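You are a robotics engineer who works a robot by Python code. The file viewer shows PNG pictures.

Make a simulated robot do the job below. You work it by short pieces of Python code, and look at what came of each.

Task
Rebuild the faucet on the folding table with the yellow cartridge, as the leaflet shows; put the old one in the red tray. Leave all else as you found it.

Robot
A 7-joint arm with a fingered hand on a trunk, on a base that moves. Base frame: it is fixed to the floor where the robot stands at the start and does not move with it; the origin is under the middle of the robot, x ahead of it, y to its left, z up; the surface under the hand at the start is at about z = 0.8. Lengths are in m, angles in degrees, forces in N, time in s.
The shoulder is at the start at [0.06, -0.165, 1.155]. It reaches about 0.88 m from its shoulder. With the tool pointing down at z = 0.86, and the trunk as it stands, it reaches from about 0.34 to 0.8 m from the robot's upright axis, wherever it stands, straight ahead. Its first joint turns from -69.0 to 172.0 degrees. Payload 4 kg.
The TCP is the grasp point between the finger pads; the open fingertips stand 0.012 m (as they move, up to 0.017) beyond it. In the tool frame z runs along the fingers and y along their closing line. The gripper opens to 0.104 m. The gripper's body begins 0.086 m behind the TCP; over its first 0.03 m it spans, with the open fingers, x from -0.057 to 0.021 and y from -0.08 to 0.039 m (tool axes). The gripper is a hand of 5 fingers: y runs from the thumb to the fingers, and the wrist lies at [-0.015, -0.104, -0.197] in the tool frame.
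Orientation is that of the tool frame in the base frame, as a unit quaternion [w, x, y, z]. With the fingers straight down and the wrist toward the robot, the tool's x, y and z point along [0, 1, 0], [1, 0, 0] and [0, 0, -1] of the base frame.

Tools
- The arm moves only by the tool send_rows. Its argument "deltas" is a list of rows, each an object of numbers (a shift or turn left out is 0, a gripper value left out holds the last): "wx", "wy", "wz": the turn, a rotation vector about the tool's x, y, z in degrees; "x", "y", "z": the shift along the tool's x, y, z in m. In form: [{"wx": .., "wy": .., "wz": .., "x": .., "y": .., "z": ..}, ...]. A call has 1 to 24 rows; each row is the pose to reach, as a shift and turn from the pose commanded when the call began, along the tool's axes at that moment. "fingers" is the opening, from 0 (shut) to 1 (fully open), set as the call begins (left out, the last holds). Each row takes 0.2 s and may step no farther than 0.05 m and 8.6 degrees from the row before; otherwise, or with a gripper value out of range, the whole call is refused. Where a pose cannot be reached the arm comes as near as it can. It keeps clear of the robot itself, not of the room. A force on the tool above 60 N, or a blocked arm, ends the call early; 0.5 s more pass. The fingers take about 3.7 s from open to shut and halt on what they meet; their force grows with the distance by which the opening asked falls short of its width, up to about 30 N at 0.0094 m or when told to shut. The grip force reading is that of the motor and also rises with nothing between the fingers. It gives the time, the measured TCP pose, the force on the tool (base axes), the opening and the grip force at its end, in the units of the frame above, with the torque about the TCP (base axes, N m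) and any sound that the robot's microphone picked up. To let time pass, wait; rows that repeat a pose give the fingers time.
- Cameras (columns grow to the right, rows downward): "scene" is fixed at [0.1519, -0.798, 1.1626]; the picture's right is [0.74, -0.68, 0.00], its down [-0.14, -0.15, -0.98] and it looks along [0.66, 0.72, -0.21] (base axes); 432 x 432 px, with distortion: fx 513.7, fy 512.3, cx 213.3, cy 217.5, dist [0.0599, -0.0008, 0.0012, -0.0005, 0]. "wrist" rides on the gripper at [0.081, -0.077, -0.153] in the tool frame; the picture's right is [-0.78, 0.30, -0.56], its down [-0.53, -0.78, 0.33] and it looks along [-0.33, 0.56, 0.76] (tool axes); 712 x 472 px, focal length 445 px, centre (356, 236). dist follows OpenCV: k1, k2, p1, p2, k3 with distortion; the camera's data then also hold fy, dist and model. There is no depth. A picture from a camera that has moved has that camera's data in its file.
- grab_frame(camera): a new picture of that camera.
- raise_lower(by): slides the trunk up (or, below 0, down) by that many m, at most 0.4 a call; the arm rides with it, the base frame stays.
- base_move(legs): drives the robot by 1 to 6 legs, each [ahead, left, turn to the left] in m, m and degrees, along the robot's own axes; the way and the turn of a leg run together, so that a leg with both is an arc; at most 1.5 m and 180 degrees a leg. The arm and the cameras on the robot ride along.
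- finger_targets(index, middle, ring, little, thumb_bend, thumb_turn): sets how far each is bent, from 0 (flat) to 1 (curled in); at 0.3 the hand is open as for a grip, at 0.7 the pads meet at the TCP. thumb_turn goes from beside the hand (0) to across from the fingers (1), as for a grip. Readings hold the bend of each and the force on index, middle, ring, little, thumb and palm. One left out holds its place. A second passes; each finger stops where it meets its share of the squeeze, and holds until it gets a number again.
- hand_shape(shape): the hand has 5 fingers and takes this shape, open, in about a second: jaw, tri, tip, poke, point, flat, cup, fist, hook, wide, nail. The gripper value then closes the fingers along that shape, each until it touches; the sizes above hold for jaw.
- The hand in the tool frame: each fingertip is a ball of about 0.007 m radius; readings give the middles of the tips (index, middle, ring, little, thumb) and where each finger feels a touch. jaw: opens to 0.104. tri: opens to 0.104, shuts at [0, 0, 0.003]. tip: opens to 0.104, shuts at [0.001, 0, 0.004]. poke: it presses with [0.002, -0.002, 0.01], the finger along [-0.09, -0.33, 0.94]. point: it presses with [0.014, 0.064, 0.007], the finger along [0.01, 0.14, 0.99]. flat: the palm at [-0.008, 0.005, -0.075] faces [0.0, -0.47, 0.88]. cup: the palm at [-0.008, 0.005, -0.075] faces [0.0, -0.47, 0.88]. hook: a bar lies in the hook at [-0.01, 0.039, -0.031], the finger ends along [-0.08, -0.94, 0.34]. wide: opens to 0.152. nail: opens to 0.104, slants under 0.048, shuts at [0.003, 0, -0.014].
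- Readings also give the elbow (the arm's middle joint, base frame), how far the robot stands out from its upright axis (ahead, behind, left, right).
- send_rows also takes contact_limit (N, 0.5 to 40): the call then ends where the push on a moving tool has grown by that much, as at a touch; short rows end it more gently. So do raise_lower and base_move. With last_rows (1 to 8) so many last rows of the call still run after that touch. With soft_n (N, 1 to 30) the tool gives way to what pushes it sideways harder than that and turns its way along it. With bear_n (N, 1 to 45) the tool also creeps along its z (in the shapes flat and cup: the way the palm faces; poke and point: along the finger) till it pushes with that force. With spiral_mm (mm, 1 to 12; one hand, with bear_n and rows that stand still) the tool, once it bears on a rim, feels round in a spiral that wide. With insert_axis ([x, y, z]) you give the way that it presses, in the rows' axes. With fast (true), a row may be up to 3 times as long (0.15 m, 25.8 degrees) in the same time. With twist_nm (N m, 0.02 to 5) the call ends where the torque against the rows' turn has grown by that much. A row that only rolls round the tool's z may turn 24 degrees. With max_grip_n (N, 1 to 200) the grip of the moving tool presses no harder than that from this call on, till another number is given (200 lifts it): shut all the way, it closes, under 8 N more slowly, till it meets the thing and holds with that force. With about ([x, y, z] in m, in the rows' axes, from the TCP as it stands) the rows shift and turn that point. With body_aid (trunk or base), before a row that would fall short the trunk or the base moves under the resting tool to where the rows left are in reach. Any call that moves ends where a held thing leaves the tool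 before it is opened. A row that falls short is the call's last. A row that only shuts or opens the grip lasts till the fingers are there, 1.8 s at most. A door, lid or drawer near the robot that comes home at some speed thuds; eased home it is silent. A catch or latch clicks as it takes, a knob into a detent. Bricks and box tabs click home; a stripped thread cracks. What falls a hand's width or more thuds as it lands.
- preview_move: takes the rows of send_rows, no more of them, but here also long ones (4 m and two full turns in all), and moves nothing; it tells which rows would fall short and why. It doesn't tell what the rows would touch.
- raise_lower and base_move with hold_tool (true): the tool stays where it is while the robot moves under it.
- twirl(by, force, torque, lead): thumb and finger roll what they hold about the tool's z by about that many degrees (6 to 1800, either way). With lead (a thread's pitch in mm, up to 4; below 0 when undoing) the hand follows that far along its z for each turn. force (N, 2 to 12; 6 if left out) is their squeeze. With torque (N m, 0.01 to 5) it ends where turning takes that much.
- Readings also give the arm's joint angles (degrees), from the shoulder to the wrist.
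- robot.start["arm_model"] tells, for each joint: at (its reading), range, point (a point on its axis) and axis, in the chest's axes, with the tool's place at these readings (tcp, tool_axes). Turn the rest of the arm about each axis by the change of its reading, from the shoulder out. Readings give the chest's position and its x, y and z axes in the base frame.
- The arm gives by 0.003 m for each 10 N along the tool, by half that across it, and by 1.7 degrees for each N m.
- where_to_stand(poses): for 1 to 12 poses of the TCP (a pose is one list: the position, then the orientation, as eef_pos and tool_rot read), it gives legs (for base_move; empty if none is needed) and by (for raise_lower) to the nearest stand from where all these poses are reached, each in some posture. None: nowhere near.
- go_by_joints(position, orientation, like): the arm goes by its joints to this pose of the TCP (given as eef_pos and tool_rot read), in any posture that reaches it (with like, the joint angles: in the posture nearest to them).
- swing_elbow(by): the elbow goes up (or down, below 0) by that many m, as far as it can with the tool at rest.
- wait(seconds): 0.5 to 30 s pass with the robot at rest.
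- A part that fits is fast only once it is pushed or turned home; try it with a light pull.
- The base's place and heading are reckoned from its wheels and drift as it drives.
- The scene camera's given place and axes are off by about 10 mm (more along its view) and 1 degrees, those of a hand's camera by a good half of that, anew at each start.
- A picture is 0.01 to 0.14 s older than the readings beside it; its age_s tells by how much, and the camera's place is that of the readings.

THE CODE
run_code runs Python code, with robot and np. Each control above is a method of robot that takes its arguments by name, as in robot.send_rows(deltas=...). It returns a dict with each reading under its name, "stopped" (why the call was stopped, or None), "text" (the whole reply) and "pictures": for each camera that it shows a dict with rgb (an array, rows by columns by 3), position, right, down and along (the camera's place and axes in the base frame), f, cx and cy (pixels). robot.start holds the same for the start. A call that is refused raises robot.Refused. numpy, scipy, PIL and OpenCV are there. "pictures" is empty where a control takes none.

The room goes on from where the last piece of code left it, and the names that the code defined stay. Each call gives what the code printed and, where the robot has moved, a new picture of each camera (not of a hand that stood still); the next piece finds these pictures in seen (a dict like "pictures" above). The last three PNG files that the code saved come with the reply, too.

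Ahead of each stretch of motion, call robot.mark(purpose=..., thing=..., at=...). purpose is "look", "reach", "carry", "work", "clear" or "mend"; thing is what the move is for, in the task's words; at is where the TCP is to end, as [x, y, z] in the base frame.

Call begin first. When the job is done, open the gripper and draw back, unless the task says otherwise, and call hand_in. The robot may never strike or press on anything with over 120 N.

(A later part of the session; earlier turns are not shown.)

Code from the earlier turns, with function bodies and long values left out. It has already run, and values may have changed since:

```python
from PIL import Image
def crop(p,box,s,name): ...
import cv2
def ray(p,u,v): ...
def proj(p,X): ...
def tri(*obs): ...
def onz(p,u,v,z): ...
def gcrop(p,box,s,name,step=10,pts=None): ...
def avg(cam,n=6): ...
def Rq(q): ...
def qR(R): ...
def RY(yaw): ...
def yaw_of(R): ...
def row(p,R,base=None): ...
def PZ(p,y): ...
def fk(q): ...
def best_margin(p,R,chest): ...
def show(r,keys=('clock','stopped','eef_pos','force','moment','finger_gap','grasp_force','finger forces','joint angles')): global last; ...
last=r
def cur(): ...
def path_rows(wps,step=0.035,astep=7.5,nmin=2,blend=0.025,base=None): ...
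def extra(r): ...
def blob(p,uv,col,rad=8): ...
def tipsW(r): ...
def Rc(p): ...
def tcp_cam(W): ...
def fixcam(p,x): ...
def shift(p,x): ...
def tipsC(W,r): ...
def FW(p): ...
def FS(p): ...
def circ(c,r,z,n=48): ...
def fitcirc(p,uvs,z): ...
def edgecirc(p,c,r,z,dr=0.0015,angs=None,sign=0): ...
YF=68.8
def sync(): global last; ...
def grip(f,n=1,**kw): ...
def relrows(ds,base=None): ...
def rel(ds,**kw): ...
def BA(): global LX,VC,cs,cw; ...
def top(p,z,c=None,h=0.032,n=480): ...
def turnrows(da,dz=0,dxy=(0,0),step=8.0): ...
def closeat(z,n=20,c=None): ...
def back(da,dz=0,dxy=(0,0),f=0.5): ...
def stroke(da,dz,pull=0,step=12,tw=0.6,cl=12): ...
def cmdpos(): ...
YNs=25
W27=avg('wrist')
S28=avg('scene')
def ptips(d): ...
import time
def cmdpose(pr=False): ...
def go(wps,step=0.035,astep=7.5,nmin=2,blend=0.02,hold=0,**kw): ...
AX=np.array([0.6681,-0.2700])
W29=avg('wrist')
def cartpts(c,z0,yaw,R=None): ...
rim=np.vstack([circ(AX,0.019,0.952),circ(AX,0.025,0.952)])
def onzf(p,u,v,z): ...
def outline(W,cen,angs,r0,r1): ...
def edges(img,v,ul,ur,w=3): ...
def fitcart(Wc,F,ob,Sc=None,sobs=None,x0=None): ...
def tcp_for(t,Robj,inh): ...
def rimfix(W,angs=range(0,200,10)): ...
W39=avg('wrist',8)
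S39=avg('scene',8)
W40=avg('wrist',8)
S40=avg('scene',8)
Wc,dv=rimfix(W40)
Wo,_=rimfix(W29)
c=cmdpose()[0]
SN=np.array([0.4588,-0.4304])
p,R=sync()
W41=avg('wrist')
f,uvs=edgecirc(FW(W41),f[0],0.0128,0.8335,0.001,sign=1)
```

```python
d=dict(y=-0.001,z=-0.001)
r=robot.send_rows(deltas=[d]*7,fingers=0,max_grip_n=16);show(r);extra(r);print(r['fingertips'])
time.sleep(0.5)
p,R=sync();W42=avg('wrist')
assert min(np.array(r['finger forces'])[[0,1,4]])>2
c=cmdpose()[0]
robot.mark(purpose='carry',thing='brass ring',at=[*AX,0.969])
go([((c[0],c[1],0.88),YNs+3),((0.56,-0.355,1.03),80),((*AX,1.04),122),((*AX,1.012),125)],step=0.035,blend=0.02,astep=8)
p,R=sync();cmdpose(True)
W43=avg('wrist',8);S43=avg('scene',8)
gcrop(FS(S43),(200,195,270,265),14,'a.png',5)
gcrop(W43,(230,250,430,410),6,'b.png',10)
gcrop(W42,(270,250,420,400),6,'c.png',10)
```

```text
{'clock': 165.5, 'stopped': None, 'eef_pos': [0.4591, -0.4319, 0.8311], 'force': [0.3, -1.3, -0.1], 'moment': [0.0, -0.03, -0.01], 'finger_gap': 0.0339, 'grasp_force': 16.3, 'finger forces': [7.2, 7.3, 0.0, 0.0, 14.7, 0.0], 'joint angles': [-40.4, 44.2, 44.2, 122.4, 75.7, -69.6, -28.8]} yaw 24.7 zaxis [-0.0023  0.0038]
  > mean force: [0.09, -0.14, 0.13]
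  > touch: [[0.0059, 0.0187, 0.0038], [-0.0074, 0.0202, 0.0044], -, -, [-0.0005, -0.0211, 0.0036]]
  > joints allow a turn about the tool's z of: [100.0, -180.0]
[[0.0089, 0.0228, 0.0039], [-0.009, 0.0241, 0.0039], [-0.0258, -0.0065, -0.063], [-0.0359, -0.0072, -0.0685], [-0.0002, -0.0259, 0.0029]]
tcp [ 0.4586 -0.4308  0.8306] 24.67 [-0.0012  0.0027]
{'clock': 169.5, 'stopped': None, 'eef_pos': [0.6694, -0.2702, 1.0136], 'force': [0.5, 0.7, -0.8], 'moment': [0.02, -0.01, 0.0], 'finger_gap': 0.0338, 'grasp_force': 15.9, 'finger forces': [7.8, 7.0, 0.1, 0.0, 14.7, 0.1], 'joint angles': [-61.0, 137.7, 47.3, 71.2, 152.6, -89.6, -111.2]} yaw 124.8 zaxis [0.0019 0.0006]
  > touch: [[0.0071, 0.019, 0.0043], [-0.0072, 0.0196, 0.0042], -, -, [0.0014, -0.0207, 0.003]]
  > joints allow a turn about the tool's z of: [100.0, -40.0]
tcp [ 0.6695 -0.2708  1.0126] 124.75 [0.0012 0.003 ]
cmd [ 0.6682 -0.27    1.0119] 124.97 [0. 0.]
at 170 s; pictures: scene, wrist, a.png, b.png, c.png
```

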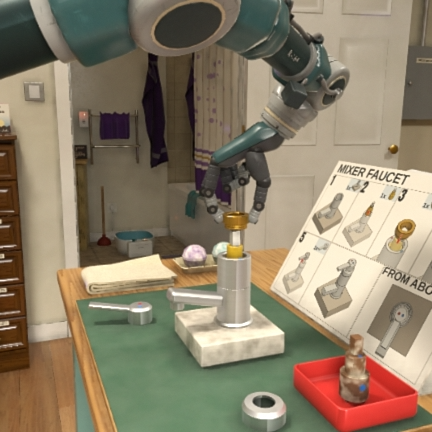

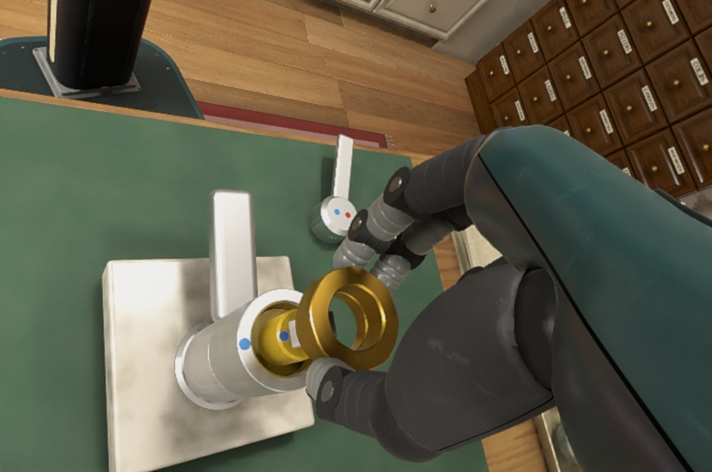

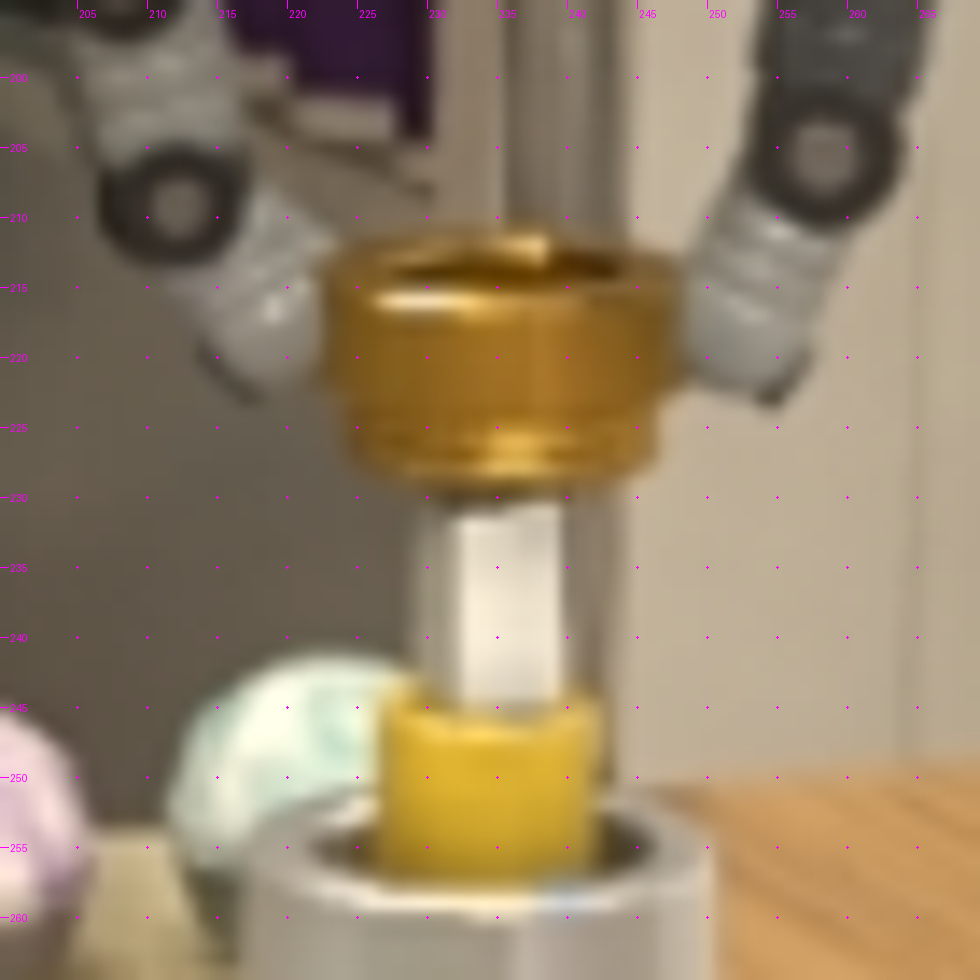

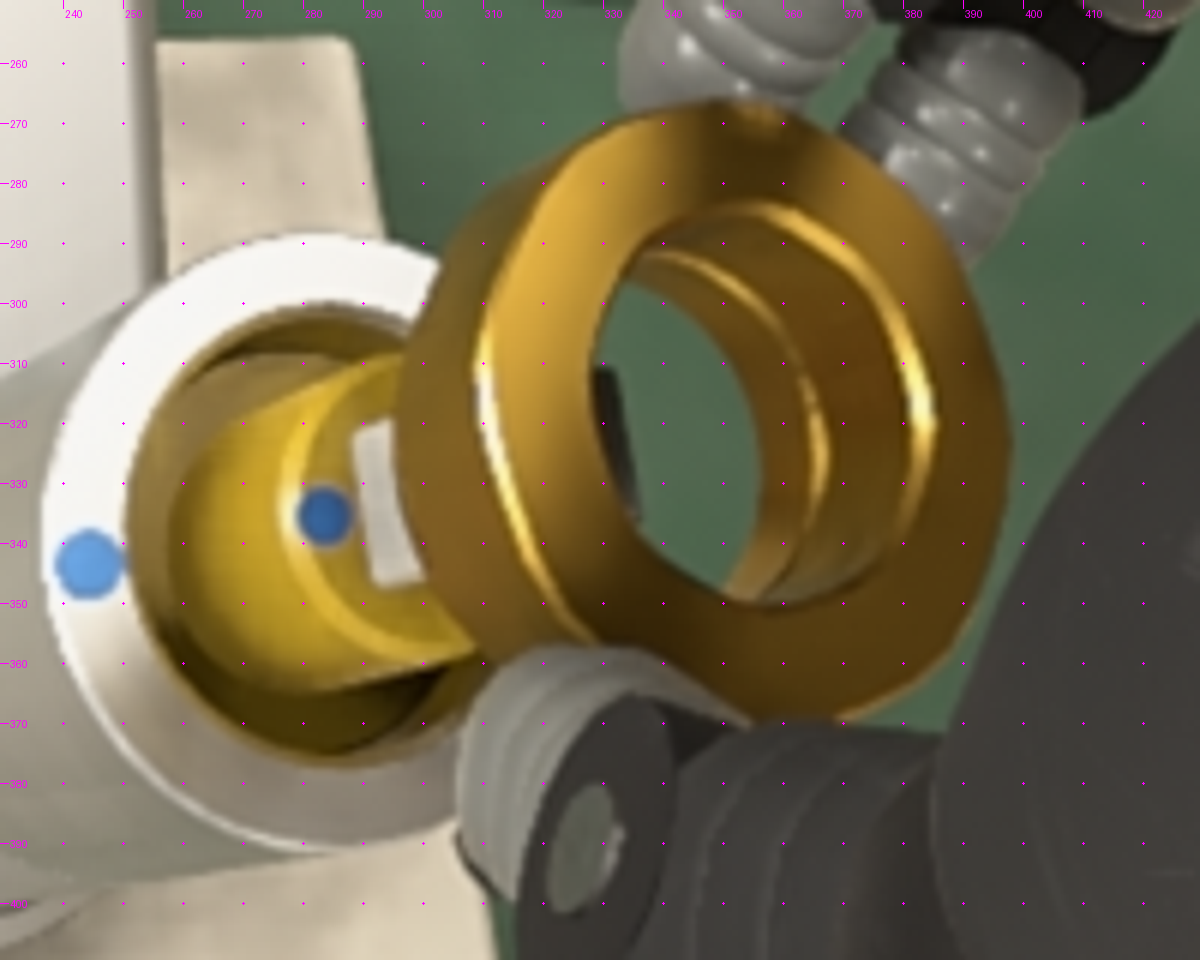

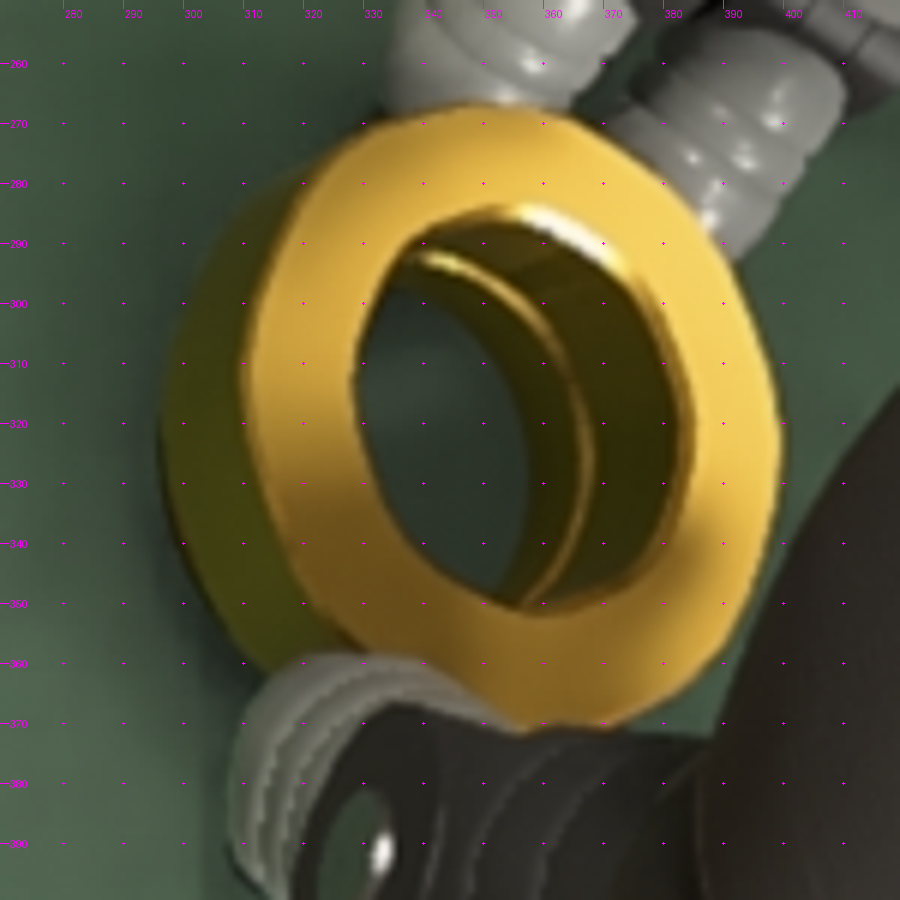

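```python
r=rel([(-0.0010*min(1,i/2),0.0008*min(1,i/2),-0.0058*i) for i in range(1,5)]);p,R=sync()
W44=avg('wrist',8);S44=avg('scene',8)
def rimfixb(W):
    e=np.array([np.cos(np.radians(YF)),np.sin(np.radians(YF))])
    rd=blob(W,proj(FW(W),[*(AX-0.0223*e),0.952]),'b',10)
    c=onzf(FW(W),*rd,0.952)[:2]+0.0223*e
    print('rim centre as seen',c.round(4));return shift(FW(W),[*(AX-c),0]),np.r_[AX-c,0]
Wc,dv=rimfixb(W44)
g=S44['rgb'].astype(float)
for v in(231,233,235,240,241):print(v,edges(g[...,0]-g[...,2],v,222.5,247))
print('neck',edges(g[...,0]-g[...,2],250,226.5,242),proj(FS(S44),[[*AX,0.985],[*AX,0.96]]))
for z in (0.989,0.991,0.993):
    f,uvs=edgecirc(Wc,AX,0.0133,z,0.0025,angs=range(180,360,15));print(z,f, onz(Wc,356.5,316.5,z))
gcrop(FS(S44),(200,195,270,265),14,'a.png',5,pts=proj(FS(S44),np.vstack([circ(AX,0.0195,0.991),circ(AX,0.017,0.972)])))
gcrop(Wc,(230,250,430,410),6,'b.png',10,pts=proj(Wc,np.vstack([circ(AX,0.0135,0.991),circ(AX,0.0195,0.991),rim])))
```

```text
{'clock': 170.7, 'stopped': None, 'eef_pos': [0.6673, -0.2693, 0.9897], 'force': [-0.5, -0.6, -2.4], 'moment': [-0.01, -0.02, 0.03], 'finger_gap': 0.0338, 'grasp_force': 16.2, 'finger forces': [7.8, 7.0, 0.1, 0.0, 14.6, 0.1], 'joint angles': [-63.1, 137.3, 47.1, 72.4, 151.8, -87.1, -111.9]} yaw 124.8 zaxis [0. 0.]
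  > touch: [[0.0066, 0.019, 0.0041], [-0.0073, 0.0205, 0.0036], -, -, [0.0016, -0.0207, 0.0035]]
  > joints allow a turn about the tool's z of: [100.0, -30.0]
tcp [ 0.6684 -0.2683  0.9895] 124.73 [0.0005 0.0009]
rim centre as seen [ 0.6688 -0.2704]
231 [221.47 245.79]
233 [221.72 245.68]
235 [221.51 245.88]
240 [222.54 245.07]
241 [222.78 245.01]
neck [226.79 241.69] [[234.00186096 233.17792198]
 [233.78396744 249.36654768]]
0.989 (array([ 0.6677, -0.2706]), np.float64(0.0114), np.float64(0.0024)) [ 0.6684 -0.2671  0.989 ]
0.991 (array([ 0.6682, -0.268 ]), np.float64(0.0134), np.float64(0.0005)) [ 0.6681 -0.2685  0.991 ]
0.993 (array([ 0.6676, -0.2697]), np.float64(0.0128), np.float64(0.0007)) [ 0.6678 -0.2699  0.993 ]
at 171 s; pictures: scene, wrist, a.png, b.png
```

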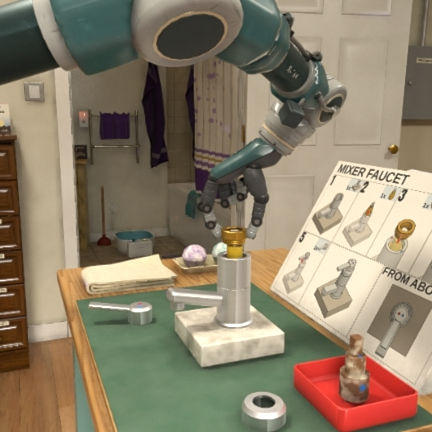

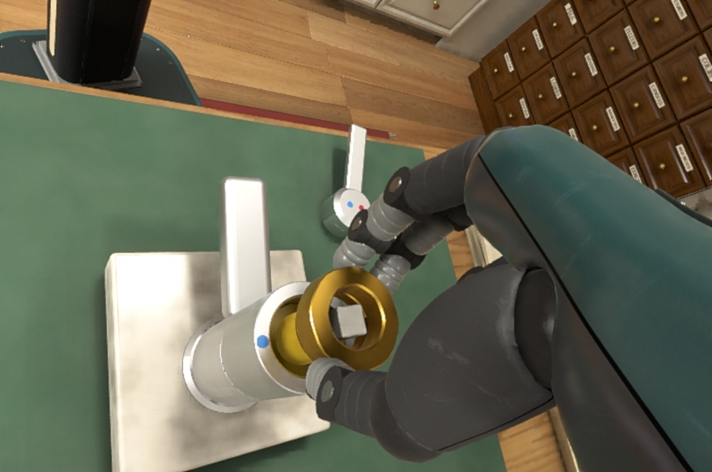

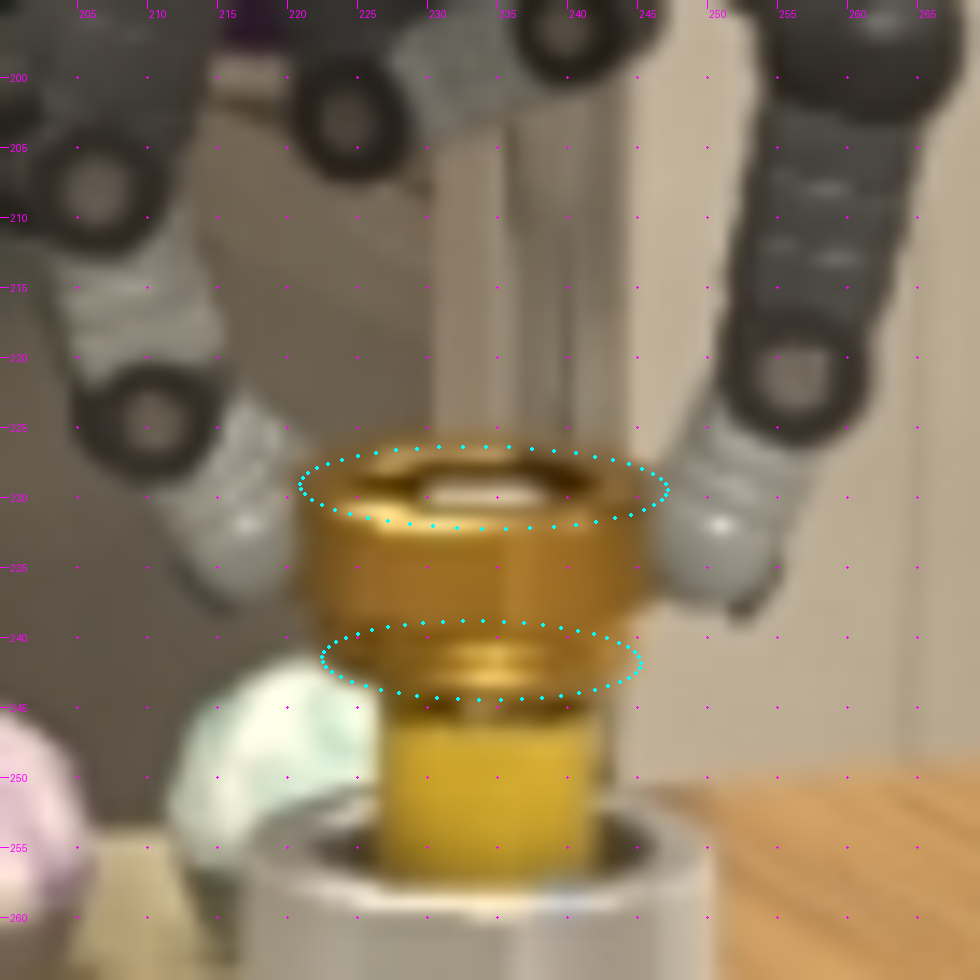

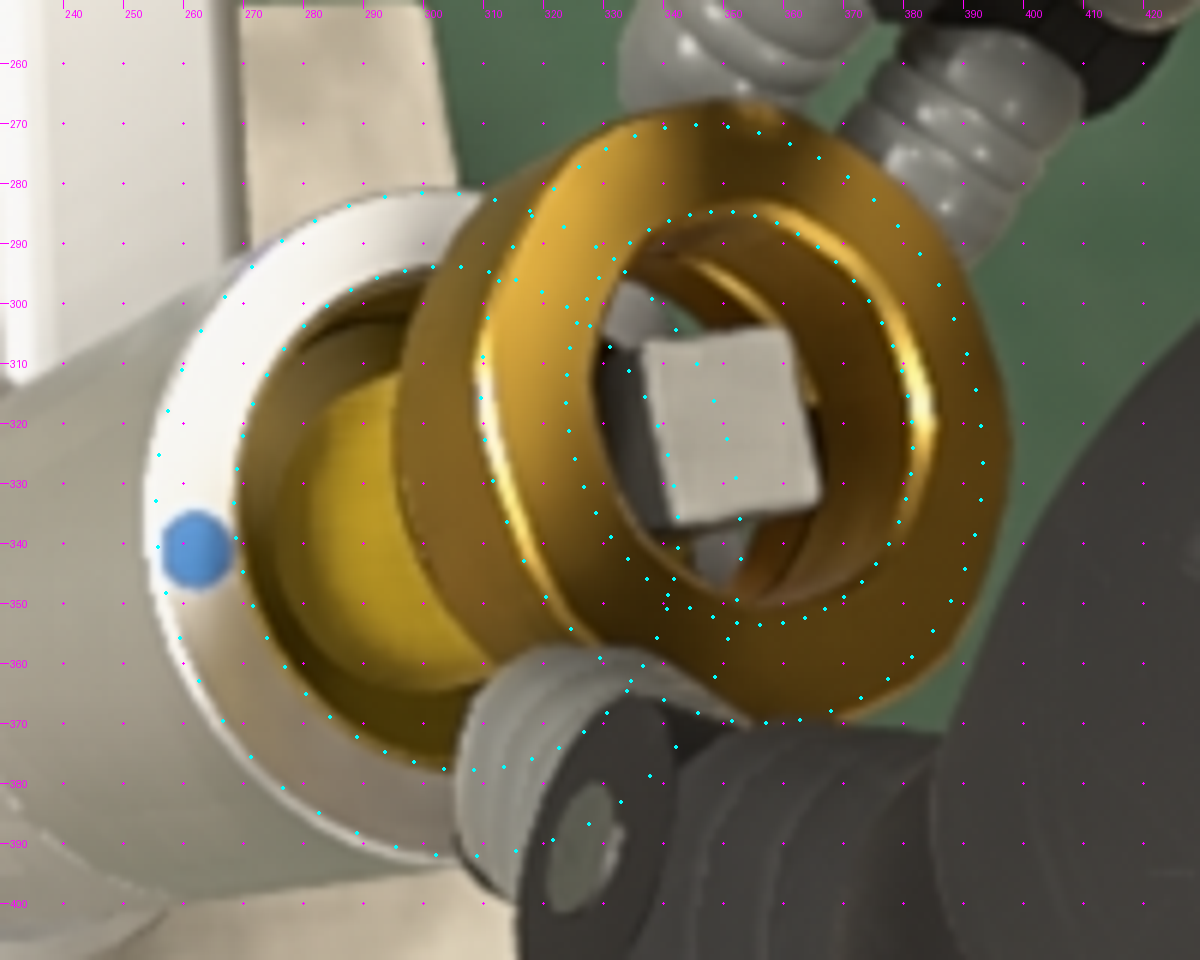

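```python
r=rel([(0.0003,-0.0008,-0.002*i) for i in range(1,14)],contact_limit=4);p,R=sync();cmdpose(True)
W45=avg('wrist',8);S45=avg('scene',8)
Wc,dv=rimfixb(W45)
gcrop(FS(S45),(200,205,270,275),14,'a.png',5)
gcrop(Wc,(230,250,430,410),6,'b.png',10,pts=proj(Wc,np.vstack([circ(AX,0.0135,0.971),circ(AX,0.0195,0.971),rim])))
```

```text
{'clock': 173.7, 'stopped': "stopped in row 13: the force on the tool changed by as much as was asked; the commanded pose now lies on the row's line, as far along as the tool got", 'eef_pos': [0.6674, -0.2697, 0.9685], 'force': [1.7, -0.8, -0.4], 'moment': [0.0, 0.01, -0.02], 'finger_gap': 0.0335, 'grasp_force': 16.4, 'finger forces': [7.6, 7.7, 0.0, 0.1, 15.6, 0.1], 'joint angles': [-65.1, 137.0, 47.0, 72.8, 151.1, -85.1, -113.0]} yaw 124.7 zaxis [0.0019 0.0006]
  > touch: [[0.0066, 0.0178, 0.0034], [-0.007, 0.0189, 0.0048], -, -, [0.0005, -0.0214, 0.0031]]
  > joints allow a turn about the tool's z of: [100.0, -30.0]
  > stopped in row 13: the force on the tool changed by as much as was asked; the commanded pose now lies on the row's line, as far along as the tool got
tcp [ 0.6676 -0.27    0.9673] 124.78 [0.0034 0.0014]
cmd [ 0.6673 -0.27    0.9687] 125.0 [0. 0.]
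rim centre as seen [ 0.6686 -0.2716]
at 174 s; pictures: scene, wrist, a.png, b.png
```

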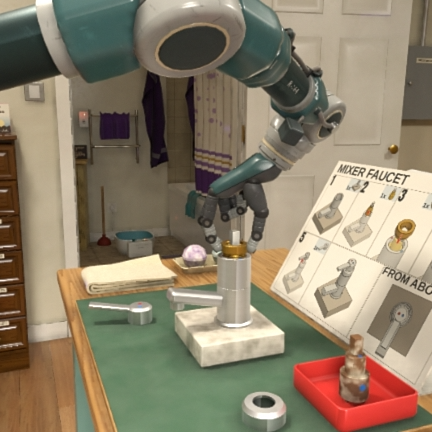

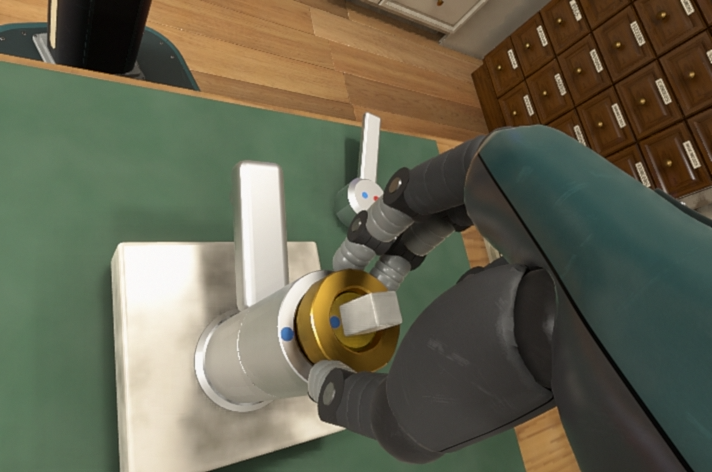

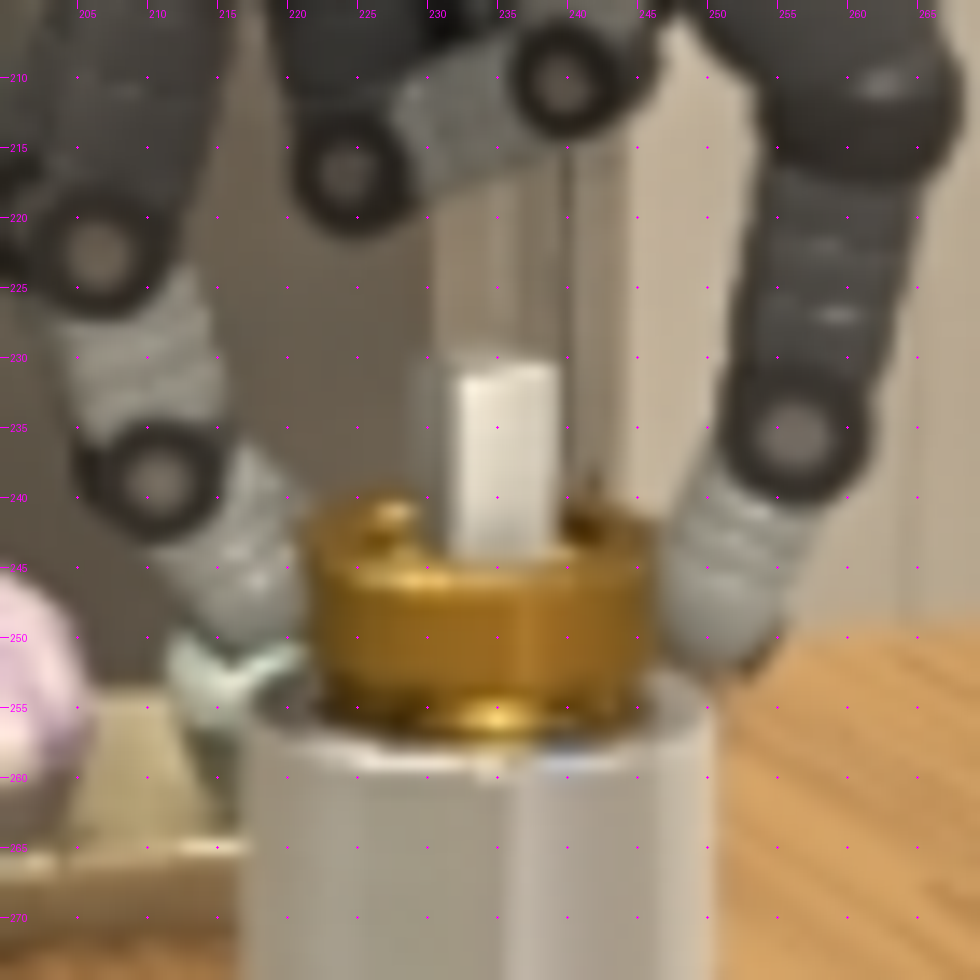

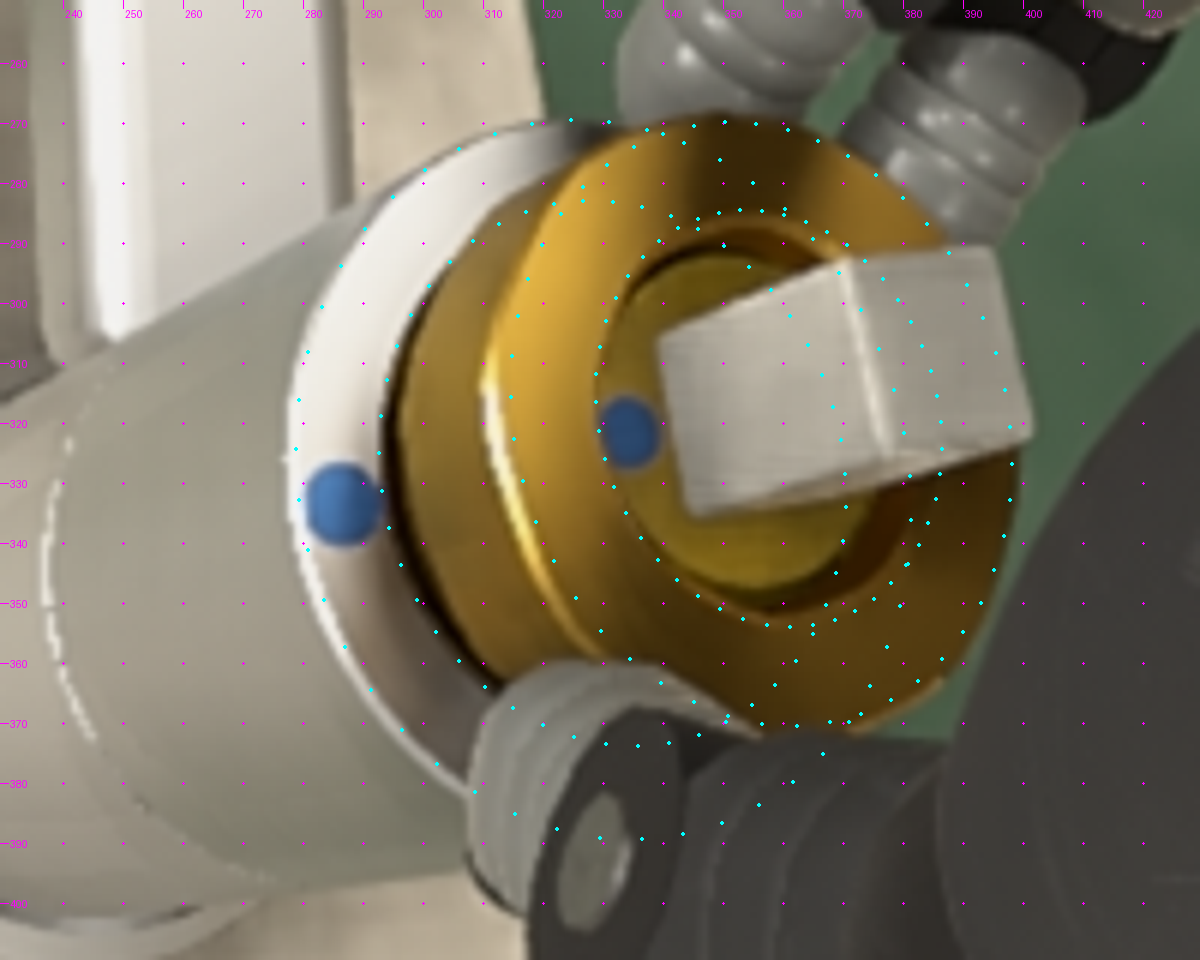

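```python
robot.mark(purpose='work',thing='brass ring',at=[*AX,0.966])
b=cmdpose();dxy=b[1].inv().apply([AX[0]-b[0][0],AX[1]-b[0][1],0])
rows=turnrows(-180,step=8.3)
for i,q in enumerate(rows):
    t=q['wz']/180;k=min(1,t*2)
    q.update(x=float(dxy[0]*k),y=float(dxy[1]*k),z=0.0017+0.001*t)
print(robot.preview_move(deltas=rows)['text'][:30])
r=robot.send_rows(deltas=rows,twist_nm=0.25,contact_limit=14);show(r);extra(r);sync()
W46=avg('wrist',8);S46=avg('scene',8)
gcrop(FS(S46),(200,205,270,275),14,'a.png',5)
gcrop(W46,(230,250,430,410),6,'b.png',10)
```

```text
every row is in reach
fingerti
{'clock': 179.0, 'stopped': None, 'eef_pos': [0.6685, -0.2705, 0.9667], 'force': [4.3, 0.4, 1.5], 'moment': [-0.09, -0.05, 0.07], 'finger_gap': 0.0332, 'grasp_force': 15.8, 'finger forces': [10.1, 8.6, 0.1, 0.1, 14.8, 0.0], 'joint angles': [-50.2, 141.1, 39.7, 113.5, 76.3, -77.0, 124.1]} yaw -55.2 zaxis [0.0038 0.0012]
  > touch: [[0.007, 0.0186, 0.0041], [-0.0068, 0.0199, 0.0039], -, -, [0.0, -0.0206, 0.0027]]
  > joints allow a turn about the tool's z of: [50.0, -210.0]
tcp [ 0.669  -0.2701  0.9665] -55.41 [0.0033 0.002 ]
at 179 s; pictures: scene, wrist, a.png, b.png
```

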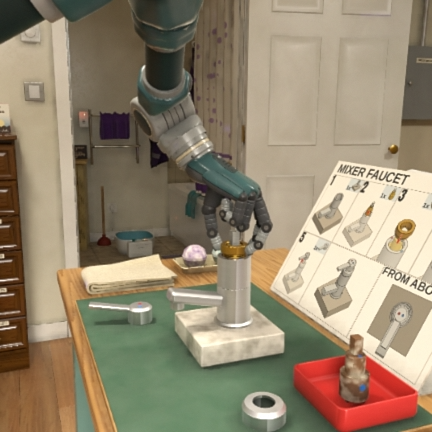

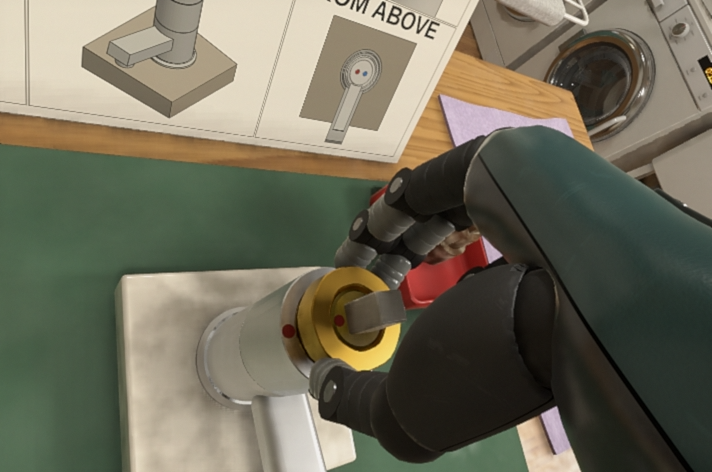

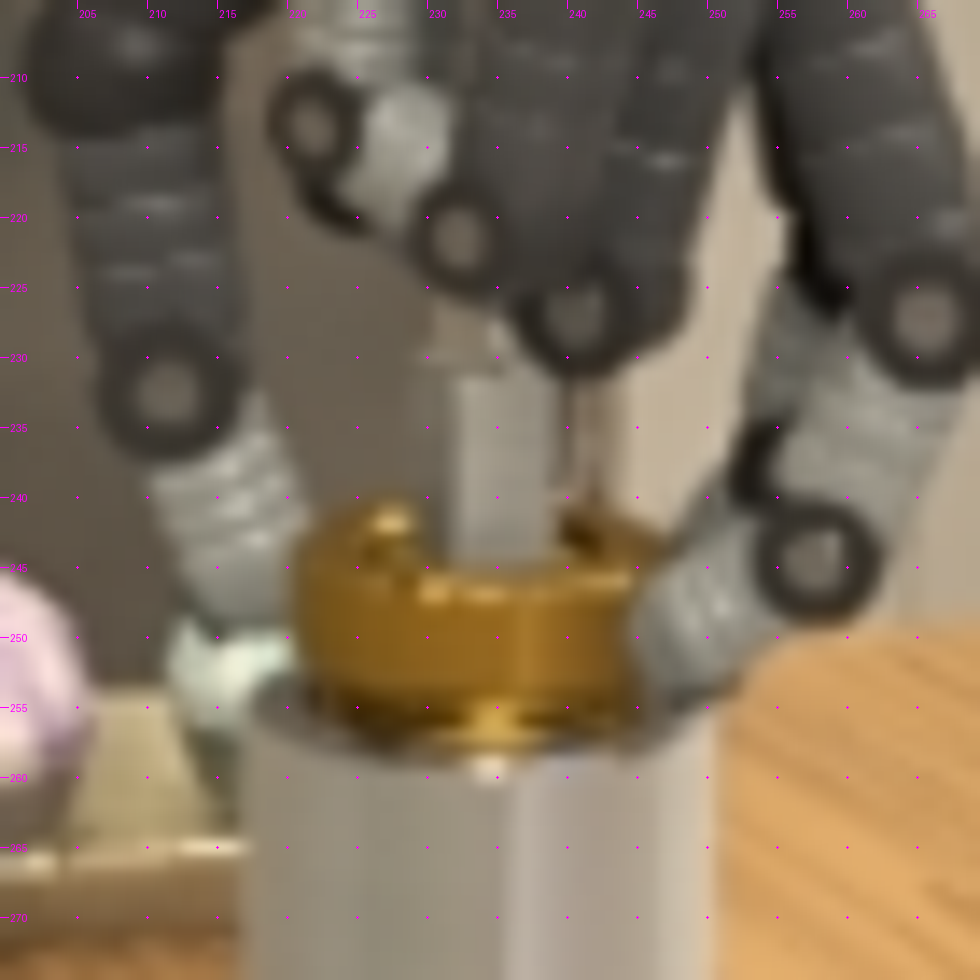

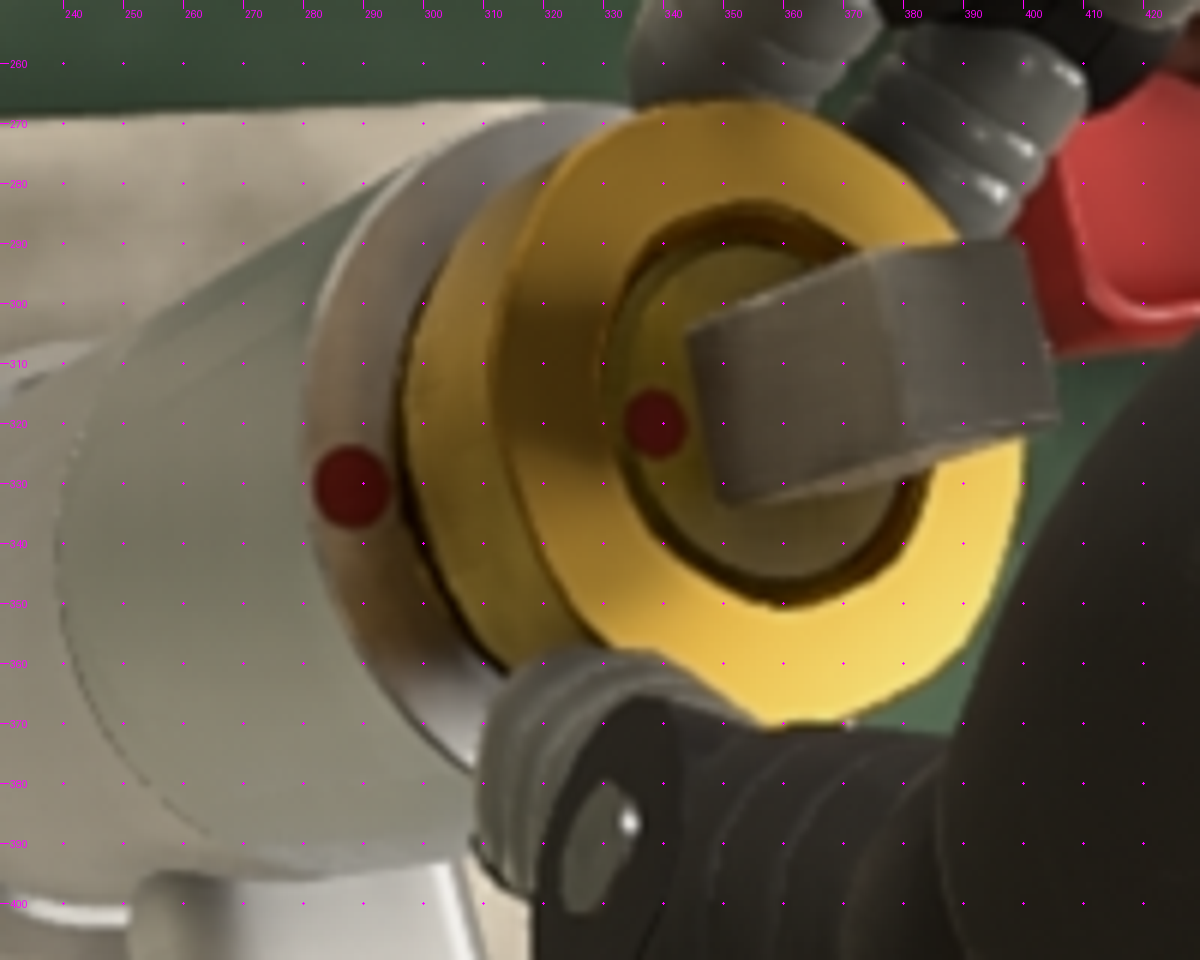

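```python
screwed=180
def nutrow(S):
    g=S['rgb'].astype(float);return np.round((g[240:260,228:240,0]-g[240:260,228:240,2]).mean(1)).astype(int)
shots=[S46]
for zg in (0.967,0.9665,0.966,0.9655):
    c=cmdpose()[0]
    back(180,zg-c[2],AX-c[:2])
    g=grip(0,max_grip_n=16)
    r=stroke(-180,-0.001,tw=0.3,cl=14);screwed+=180
    shots.append(avg('scene'))
    print('screwed',screwed)
    if r['stopped']: break
W47=avg('wrist')
Image.fromarray(np.hstack([cv2.resize(S['rgb'][222:266,214:254],None,fx=8,fy=8,interpolation=cv2.INTER_CUBIC) for S in shots])).save('a.png')
gcrop(W47,(230,250,430,410),6,'b.png',10)
```

```text
{'clock': 183.5, 'stopped': None, 'eef_pos': [0.6697, -0.2708, 0.9682], 'force': [0.0, -0.3, 0.0], 'finger_gap': 0.0517} yaw 124.8 zaxis [-0.0031  0.0032]
  > joints allow a turn about the tool's z of: [100.0, -30.0]
tcp [ 0.6694 -0.2691  0.9667] 124.81 [-0.0025  0.0076]
{'clock': 185.0, 'stopped': None, 'eef_pos': [0.6692, -0.2704, 0.9686], 'force': [-0.8, 2.0, -0.4], 'moment': [0.0, 0.01, -0.05], 'finger_gap': 0.0334, 'grasp_force': 11.8, 'finger forces': [5.7, 5.8, 0.1, 0.0, 10.1, 0.0], 'joint angles': [-66.8, 136.4, 49.8, 72.1, 149.6, -86.1, -112.1]} yaw 124.8 zaxis [-0.0018  0.0057]
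  > mean force: [-0.21, 0.52, -0.07]
  > touch: [[0.0069, 0.0192, 0.0038], [-0.0057, 0.0187, 0.0036], -, -, [0.001, -0.021, 0.0037]]
  > joints allow a turn about the tool's z of: [100.0, -30.0]
[[0.0093, 0.0224, 0.0045], [-0.0076, 0.0238, 0.0042], [-0.0248, -0.007, -0.0602], [-0.0356, -0.0071, -0.066], [0.0001, -0.0254, 0.0029]]
{'clock': 189.7, 'stopped': None, 'eef_pos': [0.6698, -0.2702, 0.967], 'force': [2.4, -1.7, 0.3], 'moment': [-0.05, -0.06, 0.05], 'finger_gap': 0.0309, 'grasp_force': 16.3, 'finger forces': [10.1, 9.2, 0.1, 0.1, 13.9, 0.0], 'joint angles': [-49.3, 142.1, 38.2, 113.7, 76.7, -75.7, 124.5]} yaw -55.1 zaxis [ 0.0069 -0.002 ]
  > touch: [[0.0062, 0.019, 0.005], [-0.0069, 0.0203, 0.0034], -, -, [-0.0009, -0.0201, 0.0025]]
  > joints allow a turn about the tool's z of: [50.0, -210.0]
tcp [ 0.6699 -0.2688  0.9665] -55.13 [ 0.0045 -0.0012]
screwed 360
{'clock': 193.7, 'stopped': None, 'eef_pos': [0.6681, -0.2704, 0.9671], 'force': [0.0, 0.1, 0.4], 'finger_gap': 0.0522} yaw 124.9 zaxis [-0.0019 -0.0006]
  > joints allow a turn about the tool's z of: [100.0, -30.0]
tcp [ 0.6668 -0.2682  0.9658] 124.78 [-0.0019  0.0023]
{'clock': 195.4, 'stopped': None, 'eef_pos': [0.668, -0.27, 0.9672], 'force': [-0.6, -0.9, -0.3], 'moment': [0.0, 0.02, 0.01], 'finger_gap': 0.0352, 'grasp_force': 11.0, 'finger forces': [4.7, 5.1, 0.0, 0.0, 9.6, 0.1], 'joint angles': [-67.3, 136.2, 50.8, 72.3, 148.8, -86.3, -111.6]} yaw 124.9 zaxis [-0.0044  0.0007]
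  > mean force: [-0.08, 0.22, 0.06]
  > touch: [[0.0065, 0.02, 0.0037], [-0.0061, 0.0179, 0.0041], -, -, [-0.0005, -0.0217, 0.0028]]
  > joints allow a turn about the tool's z of: [100.0, -30.0]
[[0.0086, 0.023, 0.0036], [-0.0085, 0.0215, 0.0034], [-0.0253, -0.0071, -0.0605], [-0.0355, -0.0068, -0.066], [-0.0008, -0.0271, 0.0027]]
{'clock': 200.2, 'stopped': None, 'eef_pos': [0.6679, -0.2708, 0.9663], 'force': [1.6, -1.8, 0.6], 'moment': [-0.04, -0.02, 0.0], 'finger_gap': 0.0333, 'grasp_force': 15.7, 'finger forces': [8.3, 7.6, 0.0, 0.0, 13.1, 0.0], 'joint angles': [-50.8, 140.8, 40.2, 113.6, 75.8, -77.4, 123.8]} yaw -54.9 zaxis [ 0.0025 -0.0013]
  > touch: [[0.0063, 0.0197, 0.0046], [-0.007, 0.0187, 0.0034], -, -, [0.0004, -0.0204, 0.0027]]
  > joints allow a turn about the tool's z of: [50.0, -210.0]
tcp [ 0.6691 -0.2719  0.9665] -54.84 [-0.0003 -0.0019]
screwed 540
{'clock': 204.3, 'stopped': None, 'eef_pos': [0.6683, -0.2696, 0.9671], 'force': [-0.3, -1.2, 0.3], 'finger_gap': 0.0516} yaw 125.0 zaxis [-0.0013 -0.0025]
  > joints allow a turn about the tool's z of: [100.0, -30.0]
tcp [ 0.6687 -0.2691  0.968 ] 125.01 [ 0.0002 -0.0003]
{'clock': 205.8, 'stopped': None, 'eef_pos': [0.6679, -0.2714, 0.966], 'force': [-0.7, 0.5, 0.6], 'moment': [-0.02, 0.03, 0.01], 'finger_gap': 0.0339, 'grasp_force': 11.1, 'finger forces': [5.1, 5.0, 0.1, 0.0, 9.5, 0.1], 'joint angles': [-66.3, 136.7, 48.9, 72.2, 149.9, -85.9, -112.6]} yaw 125.2 zaxis [-0.0019 -0.0006]
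  > mean force: [-0.44, 0.6, 0.23]
  > touch: [[0.0072, 0.0191, 0.0032], [-0.0068, 0.0194, 0.004], -, -, [0.0007, -0.021, 0.0023]]
  > joints allow a turn about the tool's z of: [100.0, -30.0]
[[0.0098, 0.0222, 0.0043], [-0.0084, 0.0241, 0.0041], [-0.025, -0.007, -0.061], [-0.0358, -0.0065, -0.0661], [-0.0008, -0.0251, 0.0028]]
{'clock': 210.5, 'stopped': None, 'eef_pos': [0.6686, -0.2706, 0.9659], 'force': [1.0, -2.4, -0.2], 'moment': [-0.05, -0.04, 0.04], 'finger_gap': 0.0332, 'grasp_force': 16.0, 'finger forces': [7.4, 7.4, 0.1, 0.0, 10.4, 0.0], 'joint angles': [-49.6, 142.1, 38.5, 113.4, 77.0, -76.0, 124.2]} yaw -55.2 zaxis [-0.0025  0.0013]
  > touch: [[0.0077, 0.0204, 0.0032], [-0.0066, 0.0194, 0.0041], -, -, [0.0, -0.019, 0.0026]]
  > joints allow a turn about the tool's z of: [50.0, -210.0]
tcp [ 0.6695 -0.2708  0.9661] -55.19 [-0.0039 -0.0004]
screwed 720
{'clock': 214.6, 'stopped': None, 'eef_pos': [0.6671, -0.2714, 0.9652], 'force': [-0.4, 0.0, -0.1], 'finger_gap': 0.052} yaw 124.8 zaxis [-0.0025  0.0013]
  > joints allow a turn about the tool's z of: [100.0, -30.0]
tcp [ 0.6686 -0.2698  0.9659] 124.77 [0.0012 0.0027]
{'clock': 216.1, 'stopped': None, 'eef_pos': [0.6672, -0.2711, 0.9654], 'force': [-0.5, 0.0, -0.3], 'moment': [0.02, 0.06, -0.03], 'finger_gap': 0.0337, 'grasp_force': 11.7, 'finger forces': [4.7, 5.1, 0.1, 0.1, 9.9, 0.0], 'joint angles': [-66.6, 136.5, 49.4, 72.3, 149.7, -85.9, -112.3]} yaw 124.8 zaxis [-0.0031  0.0032]
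  > mean force: [-0.28, 0.09, 0.14]
  > touch: [[0.0076, 0.019, 0.0041], [-0.0058, 0.0192, 0.0041], -, -, [0.0004, -0.0211, 0.0033]]
  > joints allow a turn about the tool's z of: [100.0, -30.0]
[[0.0092, 0.0229, 0.0034], [-0.0092, 0.024, 0.004], [-0.0252, -0.0068, -0.06], [-0.0362, -0.0069, -0.0651], [-0.0002, -0.0262, 0.0025]]
{'clock': 220.8, 'stopped': None, 'eef_pos': [0.6682, -0.2699, 0.963], 'force': [2.1, 0.0, 0.4], 'moment': [-0.05, -0.03, 0.03], 'finger_gap': 0.033, 'grasp_force': 15.7, 'finger forces': [7.9, 7.9, 0.1, 0.1, 14.2, 0.0], 'joint angles': [-50.1, 141.7, 38.9, 113.6, 76.1, -76.2, 124.5]} yaw -55.0 zaxis [ 0.0025 -0.0013]
  > touch: [[0.0065, 0.0189, 0.0034], [-0.0076, 0.0182, 0.0035], -, -, [0.0001, -0.0201, 0.0029]]
  > joints allow a turn about the tool's z of: [50.0, -210.0]
tcp [ 0.6696 -0.2707  0.9658] -54.93 [ 0.0026 -0.0013]
screwed 900
at 221 s; pictures: scene, wrist, a.png, b.png
```

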